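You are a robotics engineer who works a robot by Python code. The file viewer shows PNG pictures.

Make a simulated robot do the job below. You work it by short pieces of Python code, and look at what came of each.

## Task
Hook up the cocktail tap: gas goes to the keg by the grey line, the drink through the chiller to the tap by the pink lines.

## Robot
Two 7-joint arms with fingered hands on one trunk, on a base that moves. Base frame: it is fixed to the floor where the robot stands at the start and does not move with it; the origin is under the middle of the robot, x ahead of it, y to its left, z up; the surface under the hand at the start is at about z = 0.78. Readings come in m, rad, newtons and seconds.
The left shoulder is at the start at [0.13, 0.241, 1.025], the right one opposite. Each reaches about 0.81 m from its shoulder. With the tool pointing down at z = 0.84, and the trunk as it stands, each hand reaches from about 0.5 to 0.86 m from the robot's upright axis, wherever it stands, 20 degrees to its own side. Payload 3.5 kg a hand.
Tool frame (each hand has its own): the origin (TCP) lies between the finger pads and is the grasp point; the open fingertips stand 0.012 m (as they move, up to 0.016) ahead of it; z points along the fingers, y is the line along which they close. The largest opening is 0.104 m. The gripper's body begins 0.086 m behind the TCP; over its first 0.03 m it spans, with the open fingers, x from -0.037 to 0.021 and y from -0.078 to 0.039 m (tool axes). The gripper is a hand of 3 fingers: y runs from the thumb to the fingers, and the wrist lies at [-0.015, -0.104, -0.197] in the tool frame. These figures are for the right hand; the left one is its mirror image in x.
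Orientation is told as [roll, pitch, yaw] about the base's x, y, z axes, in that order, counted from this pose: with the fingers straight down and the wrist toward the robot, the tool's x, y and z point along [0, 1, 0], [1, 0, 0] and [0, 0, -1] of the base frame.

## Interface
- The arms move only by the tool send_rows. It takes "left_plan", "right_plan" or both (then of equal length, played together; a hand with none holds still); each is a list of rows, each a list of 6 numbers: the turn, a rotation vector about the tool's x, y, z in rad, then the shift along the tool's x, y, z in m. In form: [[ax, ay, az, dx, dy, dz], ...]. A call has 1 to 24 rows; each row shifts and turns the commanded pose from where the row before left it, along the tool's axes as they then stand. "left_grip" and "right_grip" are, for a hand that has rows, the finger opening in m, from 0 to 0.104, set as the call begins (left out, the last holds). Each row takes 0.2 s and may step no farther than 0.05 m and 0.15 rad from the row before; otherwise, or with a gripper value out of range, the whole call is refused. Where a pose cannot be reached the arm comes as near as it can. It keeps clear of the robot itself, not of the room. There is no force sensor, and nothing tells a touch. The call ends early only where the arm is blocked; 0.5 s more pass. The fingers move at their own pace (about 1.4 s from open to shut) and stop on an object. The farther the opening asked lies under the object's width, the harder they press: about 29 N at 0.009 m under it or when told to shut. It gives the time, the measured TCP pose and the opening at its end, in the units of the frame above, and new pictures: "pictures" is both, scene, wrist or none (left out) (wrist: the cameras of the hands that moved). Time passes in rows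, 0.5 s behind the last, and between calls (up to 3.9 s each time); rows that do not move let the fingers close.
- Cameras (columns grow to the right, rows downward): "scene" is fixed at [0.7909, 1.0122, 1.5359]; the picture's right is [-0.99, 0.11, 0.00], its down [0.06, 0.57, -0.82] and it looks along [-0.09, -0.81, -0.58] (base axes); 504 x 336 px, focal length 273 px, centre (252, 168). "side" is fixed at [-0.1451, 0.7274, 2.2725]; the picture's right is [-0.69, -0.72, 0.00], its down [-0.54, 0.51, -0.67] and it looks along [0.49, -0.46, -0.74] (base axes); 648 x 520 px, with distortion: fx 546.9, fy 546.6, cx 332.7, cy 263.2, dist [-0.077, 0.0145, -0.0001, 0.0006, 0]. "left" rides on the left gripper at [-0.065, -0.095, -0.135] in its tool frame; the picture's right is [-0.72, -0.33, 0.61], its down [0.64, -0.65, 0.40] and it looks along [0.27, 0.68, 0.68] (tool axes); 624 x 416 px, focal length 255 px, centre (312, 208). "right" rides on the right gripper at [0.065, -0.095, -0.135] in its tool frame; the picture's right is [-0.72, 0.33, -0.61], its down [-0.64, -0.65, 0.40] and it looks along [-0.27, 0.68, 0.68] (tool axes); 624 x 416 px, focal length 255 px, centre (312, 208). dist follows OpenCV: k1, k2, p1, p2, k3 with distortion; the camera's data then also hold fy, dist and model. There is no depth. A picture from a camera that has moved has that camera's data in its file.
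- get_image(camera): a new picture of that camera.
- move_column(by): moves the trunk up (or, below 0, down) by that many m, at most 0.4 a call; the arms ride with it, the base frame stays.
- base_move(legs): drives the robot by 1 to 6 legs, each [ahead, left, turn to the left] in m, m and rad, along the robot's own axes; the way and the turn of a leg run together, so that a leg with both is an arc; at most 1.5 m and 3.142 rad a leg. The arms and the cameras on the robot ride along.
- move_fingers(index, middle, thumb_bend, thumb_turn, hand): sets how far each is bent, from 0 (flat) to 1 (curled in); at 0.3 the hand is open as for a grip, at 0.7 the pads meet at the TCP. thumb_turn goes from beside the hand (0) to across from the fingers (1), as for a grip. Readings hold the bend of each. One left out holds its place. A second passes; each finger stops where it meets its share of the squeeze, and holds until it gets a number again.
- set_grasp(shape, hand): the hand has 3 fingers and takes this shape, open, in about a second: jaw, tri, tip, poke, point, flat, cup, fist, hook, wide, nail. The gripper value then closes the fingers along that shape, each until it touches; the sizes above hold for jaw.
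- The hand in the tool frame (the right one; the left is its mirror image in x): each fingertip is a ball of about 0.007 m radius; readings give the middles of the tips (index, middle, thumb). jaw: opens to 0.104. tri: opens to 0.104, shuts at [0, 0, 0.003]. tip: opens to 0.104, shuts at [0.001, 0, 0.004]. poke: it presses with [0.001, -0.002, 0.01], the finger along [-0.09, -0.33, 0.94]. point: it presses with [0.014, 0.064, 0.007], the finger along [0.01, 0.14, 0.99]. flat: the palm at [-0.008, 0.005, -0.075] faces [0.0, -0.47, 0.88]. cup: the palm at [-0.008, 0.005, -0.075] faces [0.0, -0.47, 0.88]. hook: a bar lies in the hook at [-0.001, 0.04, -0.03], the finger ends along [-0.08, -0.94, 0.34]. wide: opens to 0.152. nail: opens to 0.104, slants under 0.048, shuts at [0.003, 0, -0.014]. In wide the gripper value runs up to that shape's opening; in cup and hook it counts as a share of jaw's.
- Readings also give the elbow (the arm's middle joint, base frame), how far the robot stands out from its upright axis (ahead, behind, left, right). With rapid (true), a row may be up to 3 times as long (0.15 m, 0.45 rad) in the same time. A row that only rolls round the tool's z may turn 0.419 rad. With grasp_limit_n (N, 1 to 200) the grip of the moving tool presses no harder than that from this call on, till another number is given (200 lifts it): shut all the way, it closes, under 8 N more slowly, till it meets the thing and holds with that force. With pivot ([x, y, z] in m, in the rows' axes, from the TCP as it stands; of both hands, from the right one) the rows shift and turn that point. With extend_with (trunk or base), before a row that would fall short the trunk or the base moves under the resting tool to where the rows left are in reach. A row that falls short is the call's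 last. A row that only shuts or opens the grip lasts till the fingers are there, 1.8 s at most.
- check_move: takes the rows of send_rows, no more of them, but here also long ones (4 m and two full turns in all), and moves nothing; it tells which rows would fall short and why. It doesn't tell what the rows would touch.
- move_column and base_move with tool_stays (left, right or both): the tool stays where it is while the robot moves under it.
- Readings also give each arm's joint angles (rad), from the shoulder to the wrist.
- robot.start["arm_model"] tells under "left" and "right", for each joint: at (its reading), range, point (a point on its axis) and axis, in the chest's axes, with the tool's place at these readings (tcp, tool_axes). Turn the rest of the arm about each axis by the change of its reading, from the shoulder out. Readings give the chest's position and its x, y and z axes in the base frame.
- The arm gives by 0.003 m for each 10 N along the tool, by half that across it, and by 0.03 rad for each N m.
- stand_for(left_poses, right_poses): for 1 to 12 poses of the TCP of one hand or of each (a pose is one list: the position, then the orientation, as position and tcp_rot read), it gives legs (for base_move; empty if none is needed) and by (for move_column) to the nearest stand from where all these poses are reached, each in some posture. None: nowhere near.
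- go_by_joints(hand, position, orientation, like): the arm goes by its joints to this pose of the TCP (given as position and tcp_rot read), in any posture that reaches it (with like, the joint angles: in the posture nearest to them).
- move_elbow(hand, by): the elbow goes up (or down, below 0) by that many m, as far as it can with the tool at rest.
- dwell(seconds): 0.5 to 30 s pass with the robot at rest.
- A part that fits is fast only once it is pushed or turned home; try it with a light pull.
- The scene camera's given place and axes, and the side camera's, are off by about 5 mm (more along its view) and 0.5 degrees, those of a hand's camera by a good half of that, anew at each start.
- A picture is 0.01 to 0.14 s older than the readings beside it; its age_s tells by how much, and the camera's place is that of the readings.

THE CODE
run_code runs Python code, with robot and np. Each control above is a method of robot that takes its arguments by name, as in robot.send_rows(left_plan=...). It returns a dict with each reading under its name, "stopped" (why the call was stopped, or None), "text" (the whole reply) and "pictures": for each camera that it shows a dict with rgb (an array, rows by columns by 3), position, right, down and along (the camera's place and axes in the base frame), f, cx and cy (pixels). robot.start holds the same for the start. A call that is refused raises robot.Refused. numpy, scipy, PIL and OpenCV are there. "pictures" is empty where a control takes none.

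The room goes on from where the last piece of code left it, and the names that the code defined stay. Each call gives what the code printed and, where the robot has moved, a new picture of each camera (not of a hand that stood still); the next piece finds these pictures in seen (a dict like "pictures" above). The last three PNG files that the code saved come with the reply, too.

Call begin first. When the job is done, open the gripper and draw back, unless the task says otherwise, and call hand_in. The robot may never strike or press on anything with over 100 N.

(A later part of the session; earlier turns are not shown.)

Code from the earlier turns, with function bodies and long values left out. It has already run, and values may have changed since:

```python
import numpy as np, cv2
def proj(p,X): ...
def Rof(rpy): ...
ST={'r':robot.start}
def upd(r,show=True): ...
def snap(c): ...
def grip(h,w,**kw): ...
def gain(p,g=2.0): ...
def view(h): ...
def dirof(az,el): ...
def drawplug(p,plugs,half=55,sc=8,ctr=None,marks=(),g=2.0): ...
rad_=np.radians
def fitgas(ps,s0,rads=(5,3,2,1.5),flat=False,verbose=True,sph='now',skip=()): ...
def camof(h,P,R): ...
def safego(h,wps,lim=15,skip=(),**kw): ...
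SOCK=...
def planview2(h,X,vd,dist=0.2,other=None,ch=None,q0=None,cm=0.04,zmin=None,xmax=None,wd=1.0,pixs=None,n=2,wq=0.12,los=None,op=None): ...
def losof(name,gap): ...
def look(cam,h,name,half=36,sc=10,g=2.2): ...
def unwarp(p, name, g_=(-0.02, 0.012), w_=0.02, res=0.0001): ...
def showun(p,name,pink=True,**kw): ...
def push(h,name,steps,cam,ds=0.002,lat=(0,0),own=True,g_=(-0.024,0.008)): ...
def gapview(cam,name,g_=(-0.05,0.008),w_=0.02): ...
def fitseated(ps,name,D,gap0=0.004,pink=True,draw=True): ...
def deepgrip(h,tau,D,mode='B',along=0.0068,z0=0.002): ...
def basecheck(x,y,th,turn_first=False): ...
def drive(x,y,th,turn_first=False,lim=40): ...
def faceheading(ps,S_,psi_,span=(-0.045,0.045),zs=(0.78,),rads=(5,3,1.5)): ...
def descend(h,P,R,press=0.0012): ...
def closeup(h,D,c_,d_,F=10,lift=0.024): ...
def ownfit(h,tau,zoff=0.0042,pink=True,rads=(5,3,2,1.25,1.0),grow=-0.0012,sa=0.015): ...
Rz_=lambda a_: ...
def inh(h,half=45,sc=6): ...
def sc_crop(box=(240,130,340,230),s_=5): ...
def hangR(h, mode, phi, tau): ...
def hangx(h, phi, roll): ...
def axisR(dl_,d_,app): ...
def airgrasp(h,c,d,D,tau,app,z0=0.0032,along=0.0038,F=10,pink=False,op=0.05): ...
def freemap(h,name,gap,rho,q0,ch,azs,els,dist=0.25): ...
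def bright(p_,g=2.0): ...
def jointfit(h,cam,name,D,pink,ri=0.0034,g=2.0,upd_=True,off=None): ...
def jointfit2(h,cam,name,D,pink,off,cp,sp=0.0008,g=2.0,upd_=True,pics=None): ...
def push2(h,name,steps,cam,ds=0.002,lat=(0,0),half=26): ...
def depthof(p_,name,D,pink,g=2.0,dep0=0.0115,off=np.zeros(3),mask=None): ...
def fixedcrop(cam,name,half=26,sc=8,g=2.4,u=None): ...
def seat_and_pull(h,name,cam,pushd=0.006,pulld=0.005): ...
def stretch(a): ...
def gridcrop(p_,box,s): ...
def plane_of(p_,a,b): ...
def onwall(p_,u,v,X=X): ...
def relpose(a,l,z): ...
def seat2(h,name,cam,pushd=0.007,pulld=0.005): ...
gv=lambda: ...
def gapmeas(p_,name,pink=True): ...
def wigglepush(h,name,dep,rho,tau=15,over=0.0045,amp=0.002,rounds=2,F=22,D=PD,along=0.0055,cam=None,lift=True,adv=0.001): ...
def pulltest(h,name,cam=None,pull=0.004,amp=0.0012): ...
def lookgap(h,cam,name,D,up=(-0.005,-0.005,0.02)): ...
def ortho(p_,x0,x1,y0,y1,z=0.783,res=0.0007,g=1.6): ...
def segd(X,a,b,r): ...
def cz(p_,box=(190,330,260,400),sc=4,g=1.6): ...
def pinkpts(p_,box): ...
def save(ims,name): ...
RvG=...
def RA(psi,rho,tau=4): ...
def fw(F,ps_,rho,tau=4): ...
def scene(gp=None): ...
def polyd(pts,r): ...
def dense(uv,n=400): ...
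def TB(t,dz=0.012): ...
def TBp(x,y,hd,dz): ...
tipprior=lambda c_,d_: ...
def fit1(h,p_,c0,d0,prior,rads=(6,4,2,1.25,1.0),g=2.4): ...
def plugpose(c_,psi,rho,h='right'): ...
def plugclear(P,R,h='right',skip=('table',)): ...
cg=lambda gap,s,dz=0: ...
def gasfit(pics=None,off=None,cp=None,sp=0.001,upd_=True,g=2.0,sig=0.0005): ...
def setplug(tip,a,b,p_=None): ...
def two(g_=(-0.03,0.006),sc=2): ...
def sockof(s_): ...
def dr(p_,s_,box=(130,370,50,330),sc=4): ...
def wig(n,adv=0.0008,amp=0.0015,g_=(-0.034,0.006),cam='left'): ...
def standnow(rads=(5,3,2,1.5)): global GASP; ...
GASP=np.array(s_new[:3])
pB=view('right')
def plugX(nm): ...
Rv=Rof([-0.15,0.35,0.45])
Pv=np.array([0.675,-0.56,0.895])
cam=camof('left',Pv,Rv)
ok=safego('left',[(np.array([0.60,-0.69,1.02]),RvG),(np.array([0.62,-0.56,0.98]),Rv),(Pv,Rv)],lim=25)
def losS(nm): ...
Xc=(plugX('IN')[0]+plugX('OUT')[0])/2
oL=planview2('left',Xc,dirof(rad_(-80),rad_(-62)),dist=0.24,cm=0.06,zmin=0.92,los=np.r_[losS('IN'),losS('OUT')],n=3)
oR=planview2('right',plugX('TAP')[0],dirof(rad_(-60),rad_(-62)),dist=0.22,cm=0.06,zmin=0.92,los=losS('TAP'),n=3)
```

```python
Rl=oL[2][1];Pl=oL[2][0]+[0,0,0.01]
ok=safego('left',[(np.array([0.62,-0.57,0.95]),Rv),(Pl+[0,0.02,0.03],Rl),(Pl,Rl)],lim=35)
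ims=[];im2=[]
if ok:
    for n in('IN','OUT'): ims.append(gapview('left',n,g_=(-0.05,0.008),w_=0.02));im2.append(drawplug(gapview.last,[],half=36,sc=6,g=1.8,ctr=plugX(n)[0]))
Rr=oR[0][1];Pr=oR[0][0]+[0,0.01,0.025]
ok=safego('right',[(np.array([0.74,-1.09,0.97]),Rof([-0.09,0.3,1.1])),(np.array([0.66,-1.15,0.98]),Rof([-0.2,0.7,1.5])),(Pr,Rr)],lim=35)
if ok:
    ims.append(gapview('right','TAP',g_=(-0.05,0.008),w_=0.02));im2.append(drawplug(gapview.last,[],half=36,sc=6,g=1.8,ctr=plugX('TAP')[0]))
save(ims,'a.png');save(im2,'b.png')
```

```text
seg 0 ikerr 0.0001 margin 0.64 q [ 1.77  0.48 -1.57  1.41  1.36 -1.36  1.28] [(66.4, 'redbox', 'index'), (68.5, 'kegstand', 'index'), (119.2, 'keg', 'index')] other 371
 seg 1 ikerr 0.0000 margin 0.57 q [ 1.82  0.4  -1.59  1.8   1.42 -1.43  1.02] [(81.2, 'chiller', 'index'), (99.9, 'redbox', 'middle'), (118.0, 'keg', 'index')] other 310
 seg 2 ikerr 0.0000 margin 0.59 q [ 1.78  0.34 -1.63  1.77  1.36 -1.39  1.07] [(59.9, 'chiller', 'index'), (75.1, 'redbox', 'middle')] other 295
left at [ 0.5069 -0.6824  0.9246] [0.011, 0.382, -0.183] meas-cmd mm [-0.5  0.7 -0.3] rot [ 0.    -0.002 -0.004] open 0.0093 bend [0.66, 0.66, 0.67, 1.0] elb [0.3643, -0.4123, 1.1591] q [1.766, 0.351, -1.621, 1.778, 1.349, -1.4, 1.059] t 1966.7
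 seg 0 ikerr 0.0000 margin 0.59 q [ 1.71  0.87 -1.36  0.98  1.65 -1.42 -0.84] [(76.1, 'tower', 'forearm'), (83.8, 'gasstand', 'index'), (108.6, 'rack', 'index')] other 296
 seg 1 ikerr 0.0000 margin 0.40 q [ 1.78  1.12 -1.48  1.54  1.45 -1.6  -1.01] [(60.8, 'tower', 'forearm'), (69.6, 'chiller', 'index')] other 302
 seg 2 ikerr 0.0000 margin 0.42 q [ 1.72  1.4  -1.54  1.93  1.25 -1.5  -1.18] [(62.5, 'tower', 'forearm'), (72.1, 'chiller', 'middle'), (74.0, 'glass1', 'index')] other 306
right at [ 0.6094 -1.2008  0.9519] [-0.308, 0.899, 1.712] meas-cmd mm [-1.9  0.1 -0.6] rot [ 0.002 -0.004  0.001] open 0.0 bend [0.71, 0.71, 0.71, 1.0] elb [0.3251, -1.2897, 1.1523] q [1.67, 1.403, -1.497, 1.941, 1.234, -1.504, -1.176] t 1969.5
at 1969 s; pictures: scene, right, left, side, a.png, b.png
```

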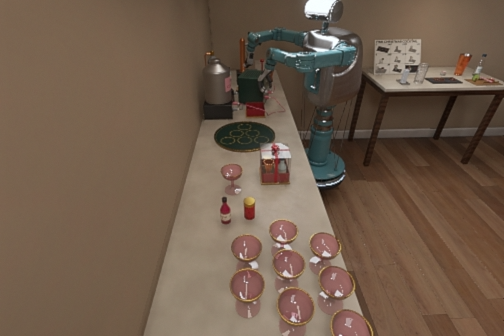

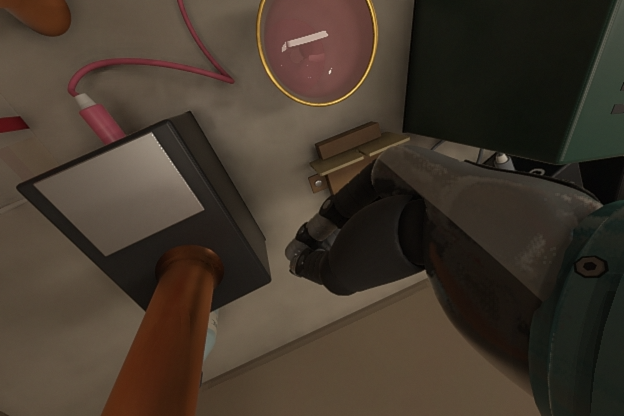

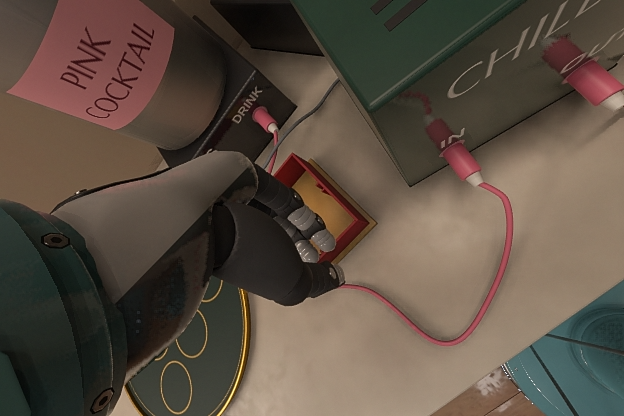

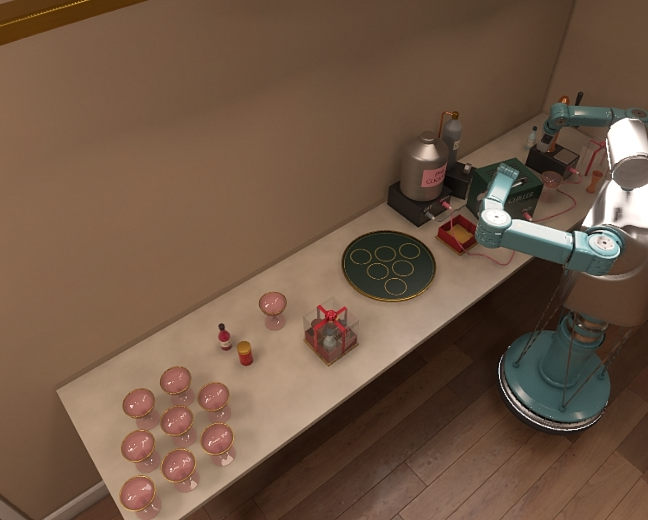

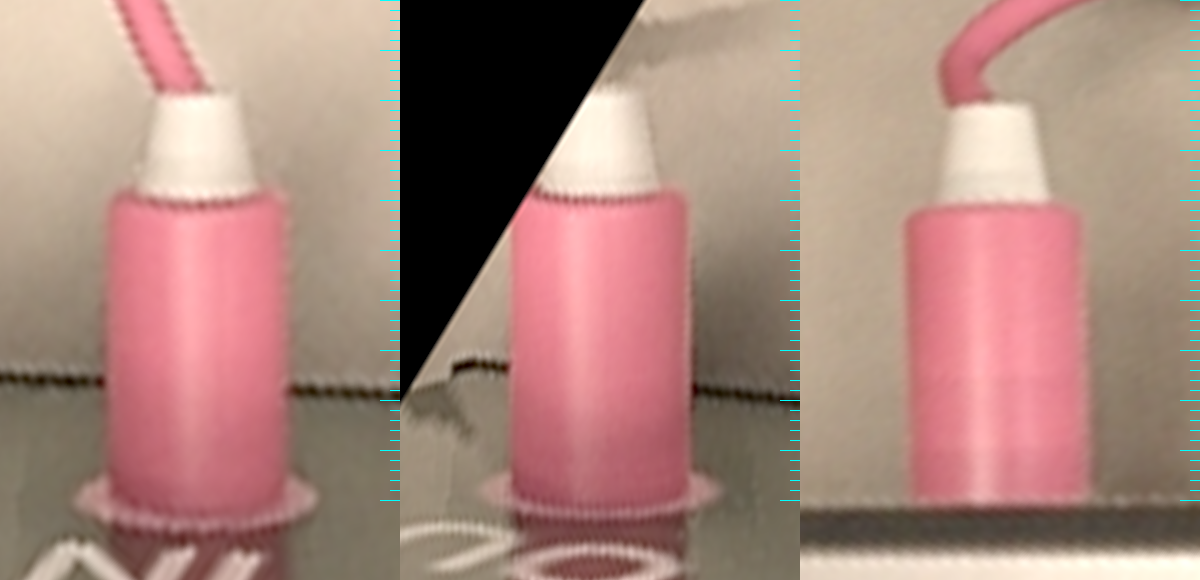

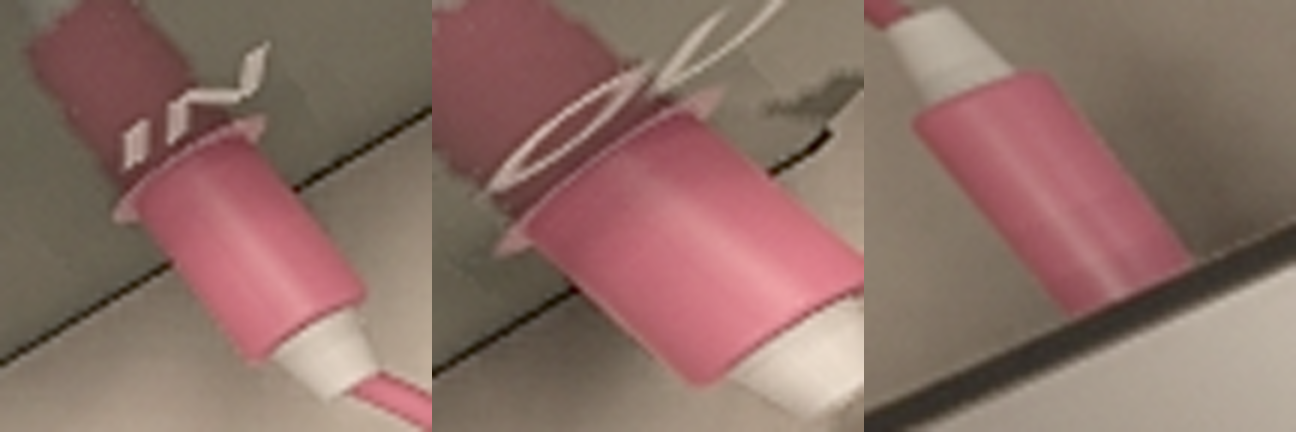

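```python
ok1=safego('right',[(np.array([0.60,-1.14,1.03]),Rof([-0.2,0.75,1.5])),(np.array([0.54,-1.04,1.09]),Rof([0,0.4,0.8])),(np.array([0.52,-0.98,1.10]),Rof([0,0.25,0.2]))],lim=40)
ok2=safego('left',[(np.array([0.50,-0.66,1.02]),Rl),(np.array([0.48,-0.53,1.10]),Rof([0,0.25,0.1]))],lim=40)
if ok1 and ok2:
    grip('right',0.08,grasp_limit_n=200);grip('left',0.08,grasp_limit_n=200)
print(ST['r']['robot x, y, heading'],ST['r']['stands out'])
```

```text
seg 0 ikerr 0.0000 margin 0.21 q [ 1.84  1.21 -1.39  1.82  1.48 -1.79 -0.85] [(76.1, 'tower', 'forearm'), (84.4, 'glass1', 'index'), (86.5, 'chiller', 'middle')] other 307
 seg 1 ikerr 0.0000 margin 0.20 q [ 1.97  1.2  -1.3   1.91  1.78 -1.75  0.17] [(79.5, 'tower', 'forearm'), (86.5, 'chiller', 'middle')] other 251
 seg 2 ikerr 0.0000 margin 0.27 q [ 2.06  1.14 -1.33  2.17  1.64 -1.74  1.03] [(88.3, 'tower', 'elbow'), (116.1, 'chiller', 'index')] other 211
right at [ 0.5196 -0.9803  1.1012] [0.001, 0.255, 0.195] meas-cmd mm [-0.4 -0.3  1.2] rot [-0.     0.005 -0.005] open 0.0 bend [0.71, 0.71, 0.71, 1.0] elb [0.3863, -1.2454, 1.2052] q [1.988, 1.136, -1.258, 2.162, 1.623, -1.761, 1.03] t 1973.3
 seg 0 ikerr 0.0000 margin 0.48 q [ 1.92  0.41 -1.51  1.79  1.54 -1.53  1.  ] [(65.2, 'chiller', 'index'), (94.1, 'redbox', 'middle')] other 180
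 seg 1 ikerr 0.0000 margin 0.38 q [ 2.09  0.81 -1.45  1.96  1.59 -1.63  1.05] [(121.7, 'chiller', 'index'), (181.1, 'redbox', 'middle'), (201.3, 'keg', 'index')] other 191
left at [ 0.4821 -0.5293  1.1033] [-0.001, 0.245, 0.095] meas-cmd mm [2.1 0.7 3.3] rot [-0.    -0.005 -0.005] open 0.0093 bend [0.66, 0.66, 0.67, 1.0] elb [0.2601, -0.3089, 1.2369] q [2.049, 0.812, -1.407, 1.951, 1.573, -1.646, 1.037] t 1975.4
right at [ 0.5193 -0.9806  1.101 ] [-0.002, 0.251, 0.201] meas-cmd mm [-0.6 -0.5  0.6] rot [-0.002 -0.001  0.003] open 0.0795 bend [0.4, 0.4, 0.4, 0.99] elb [0.3828, -1.2468, 1.2055] q [1.991, 1.141, -1.278, 2.168, 1.618, -1.745, 1.025] t 1976.4
  tips [[0.0059, 0.0462, 0.0038], [-0.0117, 0.0472, 0.0042], [0.0001, -0.0471, 0.0032]]
left at [ 0.4817 -0.5299  1.103 ] [0.001, 0.247, 0.095] meas-cmd mm [ 1.1 -0.1  2. ] rot [ 0.001 -0.001 -0.004] open 0.0828 bend [0.39, 0.4, 0.37, 0.99] elb [0.262, -0.3103, 1.2351] q [2.049, 0.81, -1.408, 1.953, 1.573, -1.648, 1.038] t 1977.6
  tips [[-0.0061, 0.0473, 0.0041], [0.0113, 0.0466, 0.0043], [-0.0007, -0.0477, 0.0028]]
[0.0644, -0.7983, 0.211] [0.546, 0.24, 0.505, 0.572]
at 1978 s; pictures: scene, right, left, side
```

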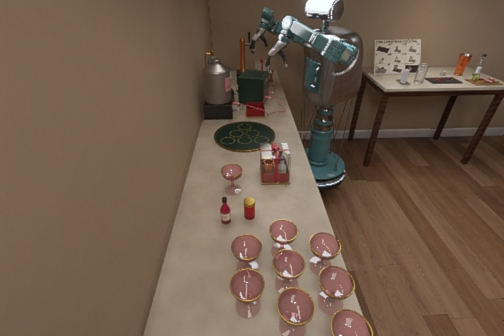

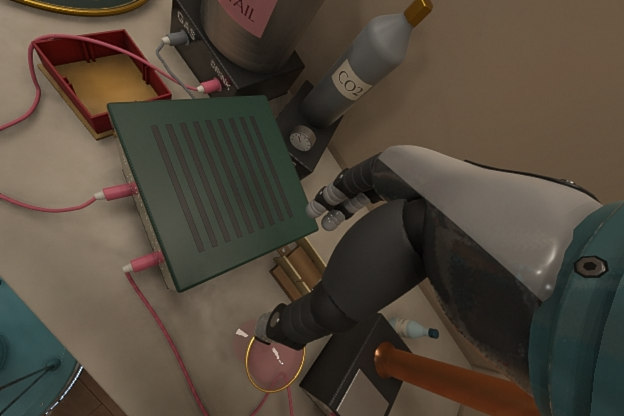

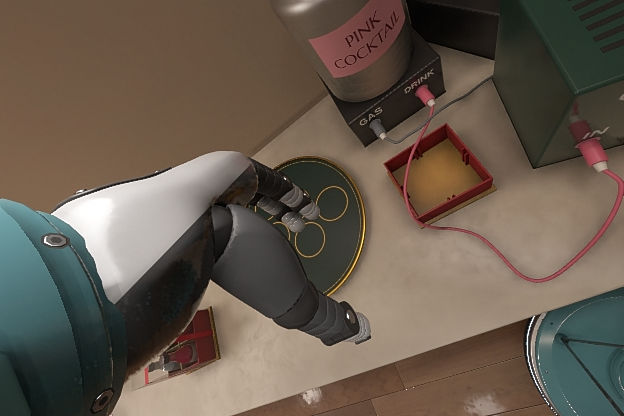

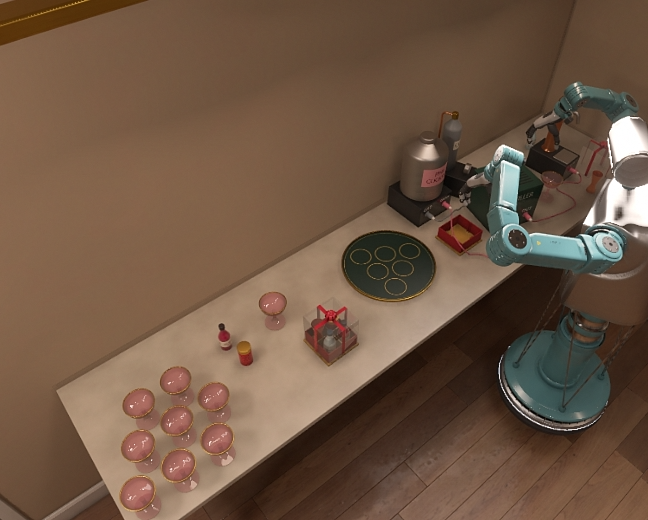

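```python
drive(-0.24,-0.75,0.211)
upd(robot.dwell(seconds=2.0),False)
a0=robot.start['pictures']['side']['rgb'];a1=snap('side')['rgb'];b0=robot.start['pictures']['scene']['rgb'];b1=snap('scene')['rgb']
z=lambda im,box,sc:cv2.resize(gain({'rgb':im},1.6)[box[0]:box[1],box[2]:box[3]],None,fx=sc,fy=sc,interpolation=cv2.INTER_CUBIC)
save([z(a0,(80,290,380,620),4),z(a1,(80,290,380,620),4)],'a.png')
save([z(b0,(30,200,190,320),6),z(b1,(30,200,190,320),6)],'b.png')
d_=np.abs(cv2.GaussianBlur(a0.astype(np.float32),(0,0),1)-cv2.GaussianBlur(a1.astype(np.float32),(0,0),1)).sum(2)
save([a0,a1,np.repeat(np.clip(d_*4,0,255).astype(np.uint8)[...,None],3,2)],'c.png')
```

```text
base path [(89, 'tower'), (111, 'chiller'), (218, 'glass1')]
t 1980.0 stopped None base [-0.2405, -0.7509, 0.204] trunk [-0.258, 0.496]
  left [0.1741, -0.4789, 1.1044] [0.001, 0.247, 0.096] open 0.0828 elb [-0.0415, -0.2586, 1.232] q [2.049, 0.81, -1.408, 1.953, 1.573, -1.648, 1.038]
  right [0.2151, -0.9299, 1.1] [-0.002, 0.251, 0.202] open 0.0796 elb [0.0783, -1.1973, 1.2078] q [1.991, 1.143, -1.276, 2.168, 1.618, -1.745, 1.025]
at 1982 s; pictures: scene, right, left, side, a.png, b.png, c.png
```

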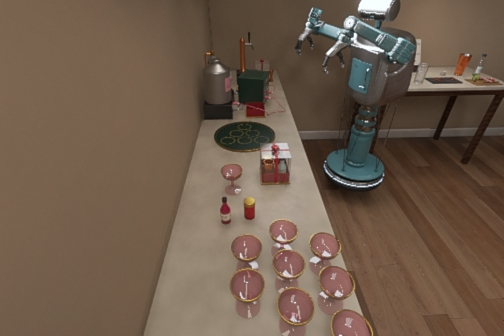

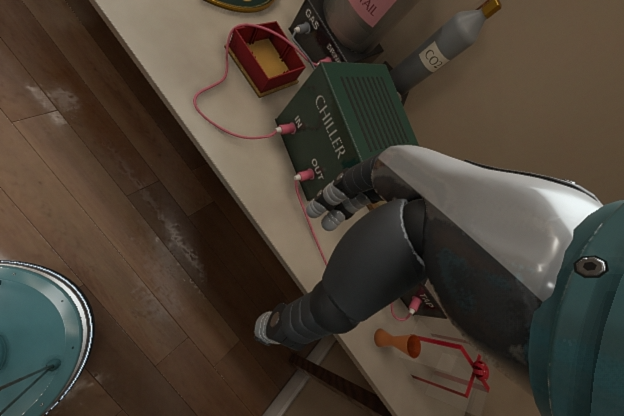

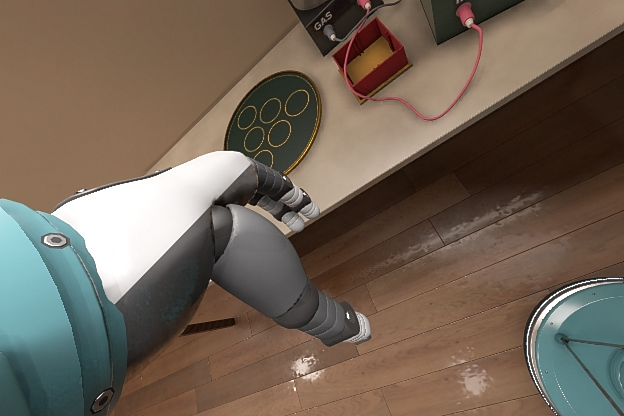

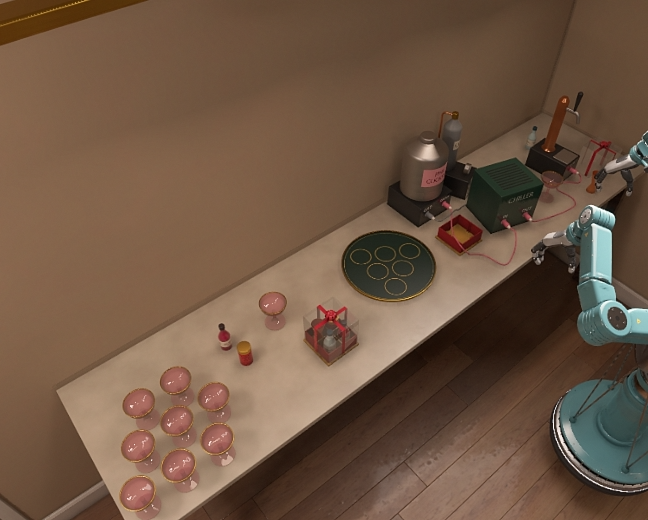

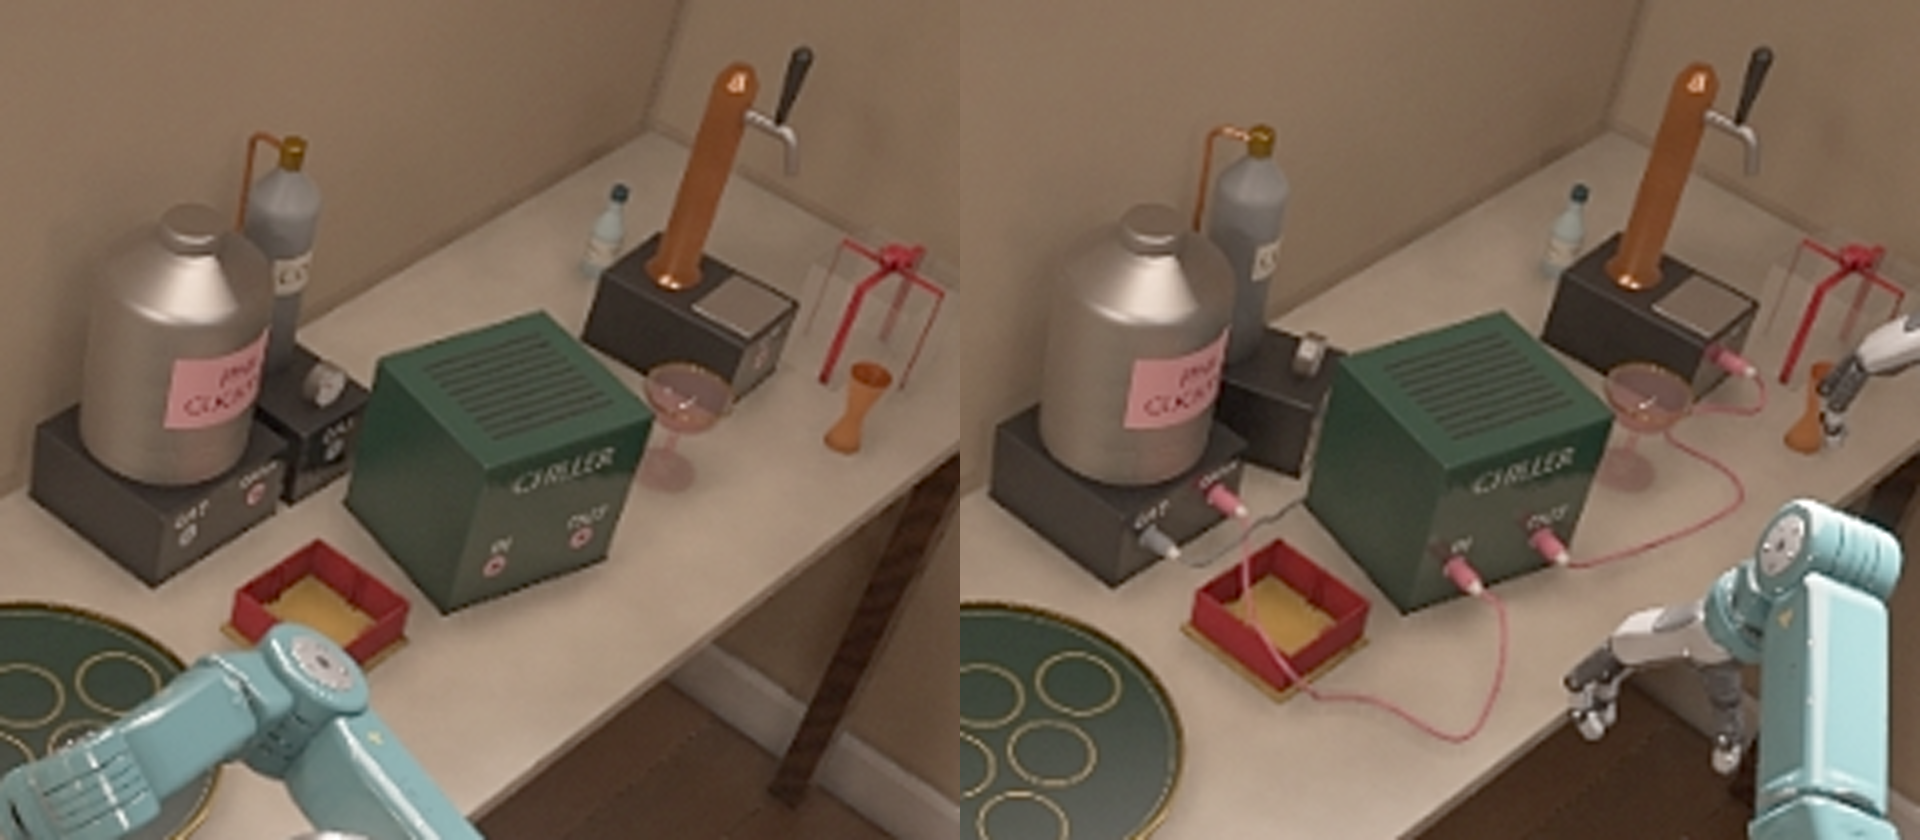

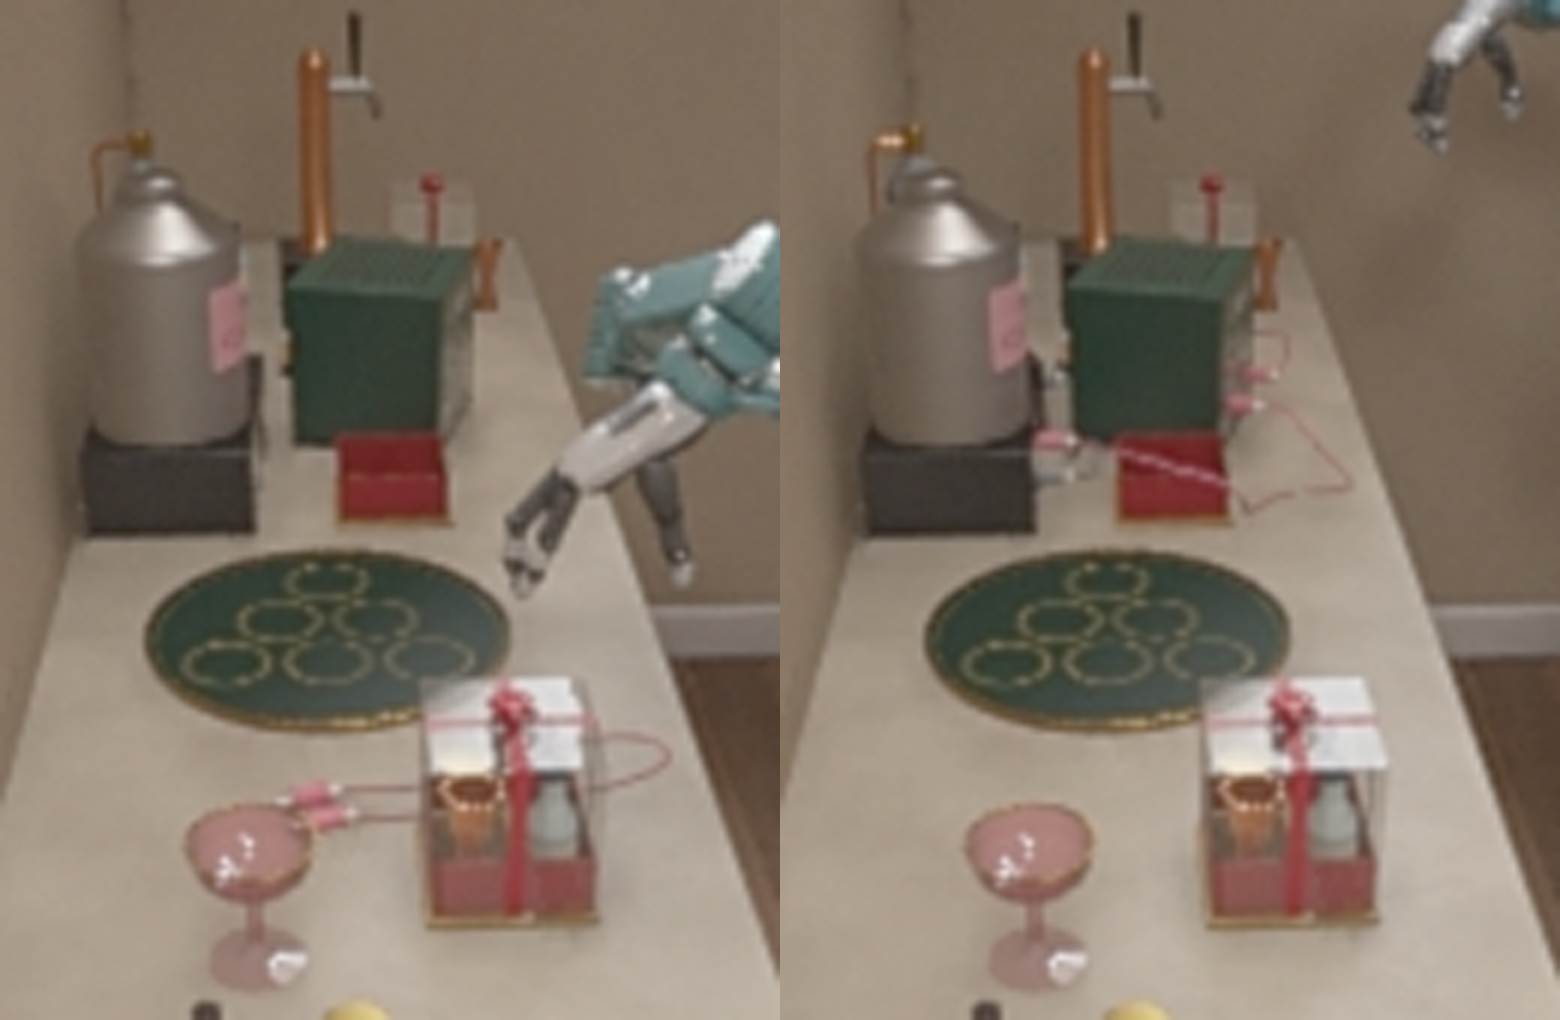

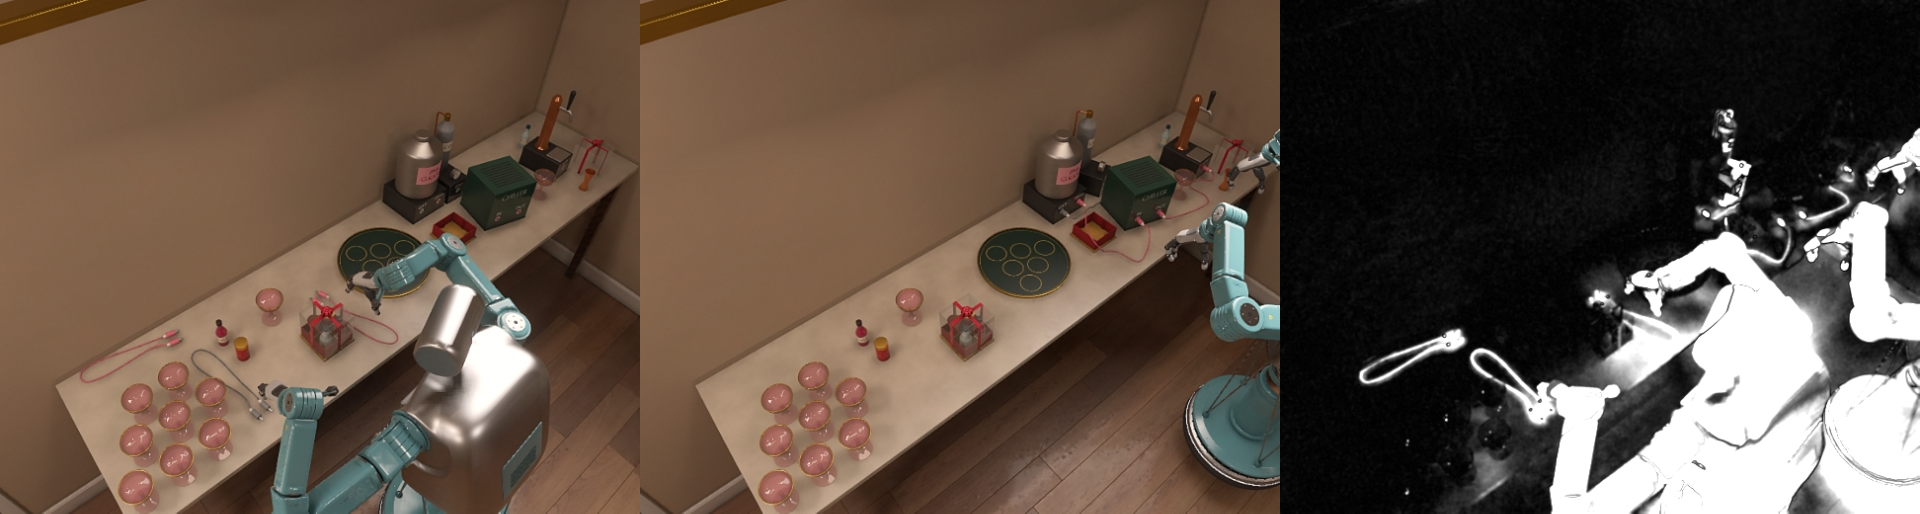

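Request:
hand_in()

```text
Handed in.
```

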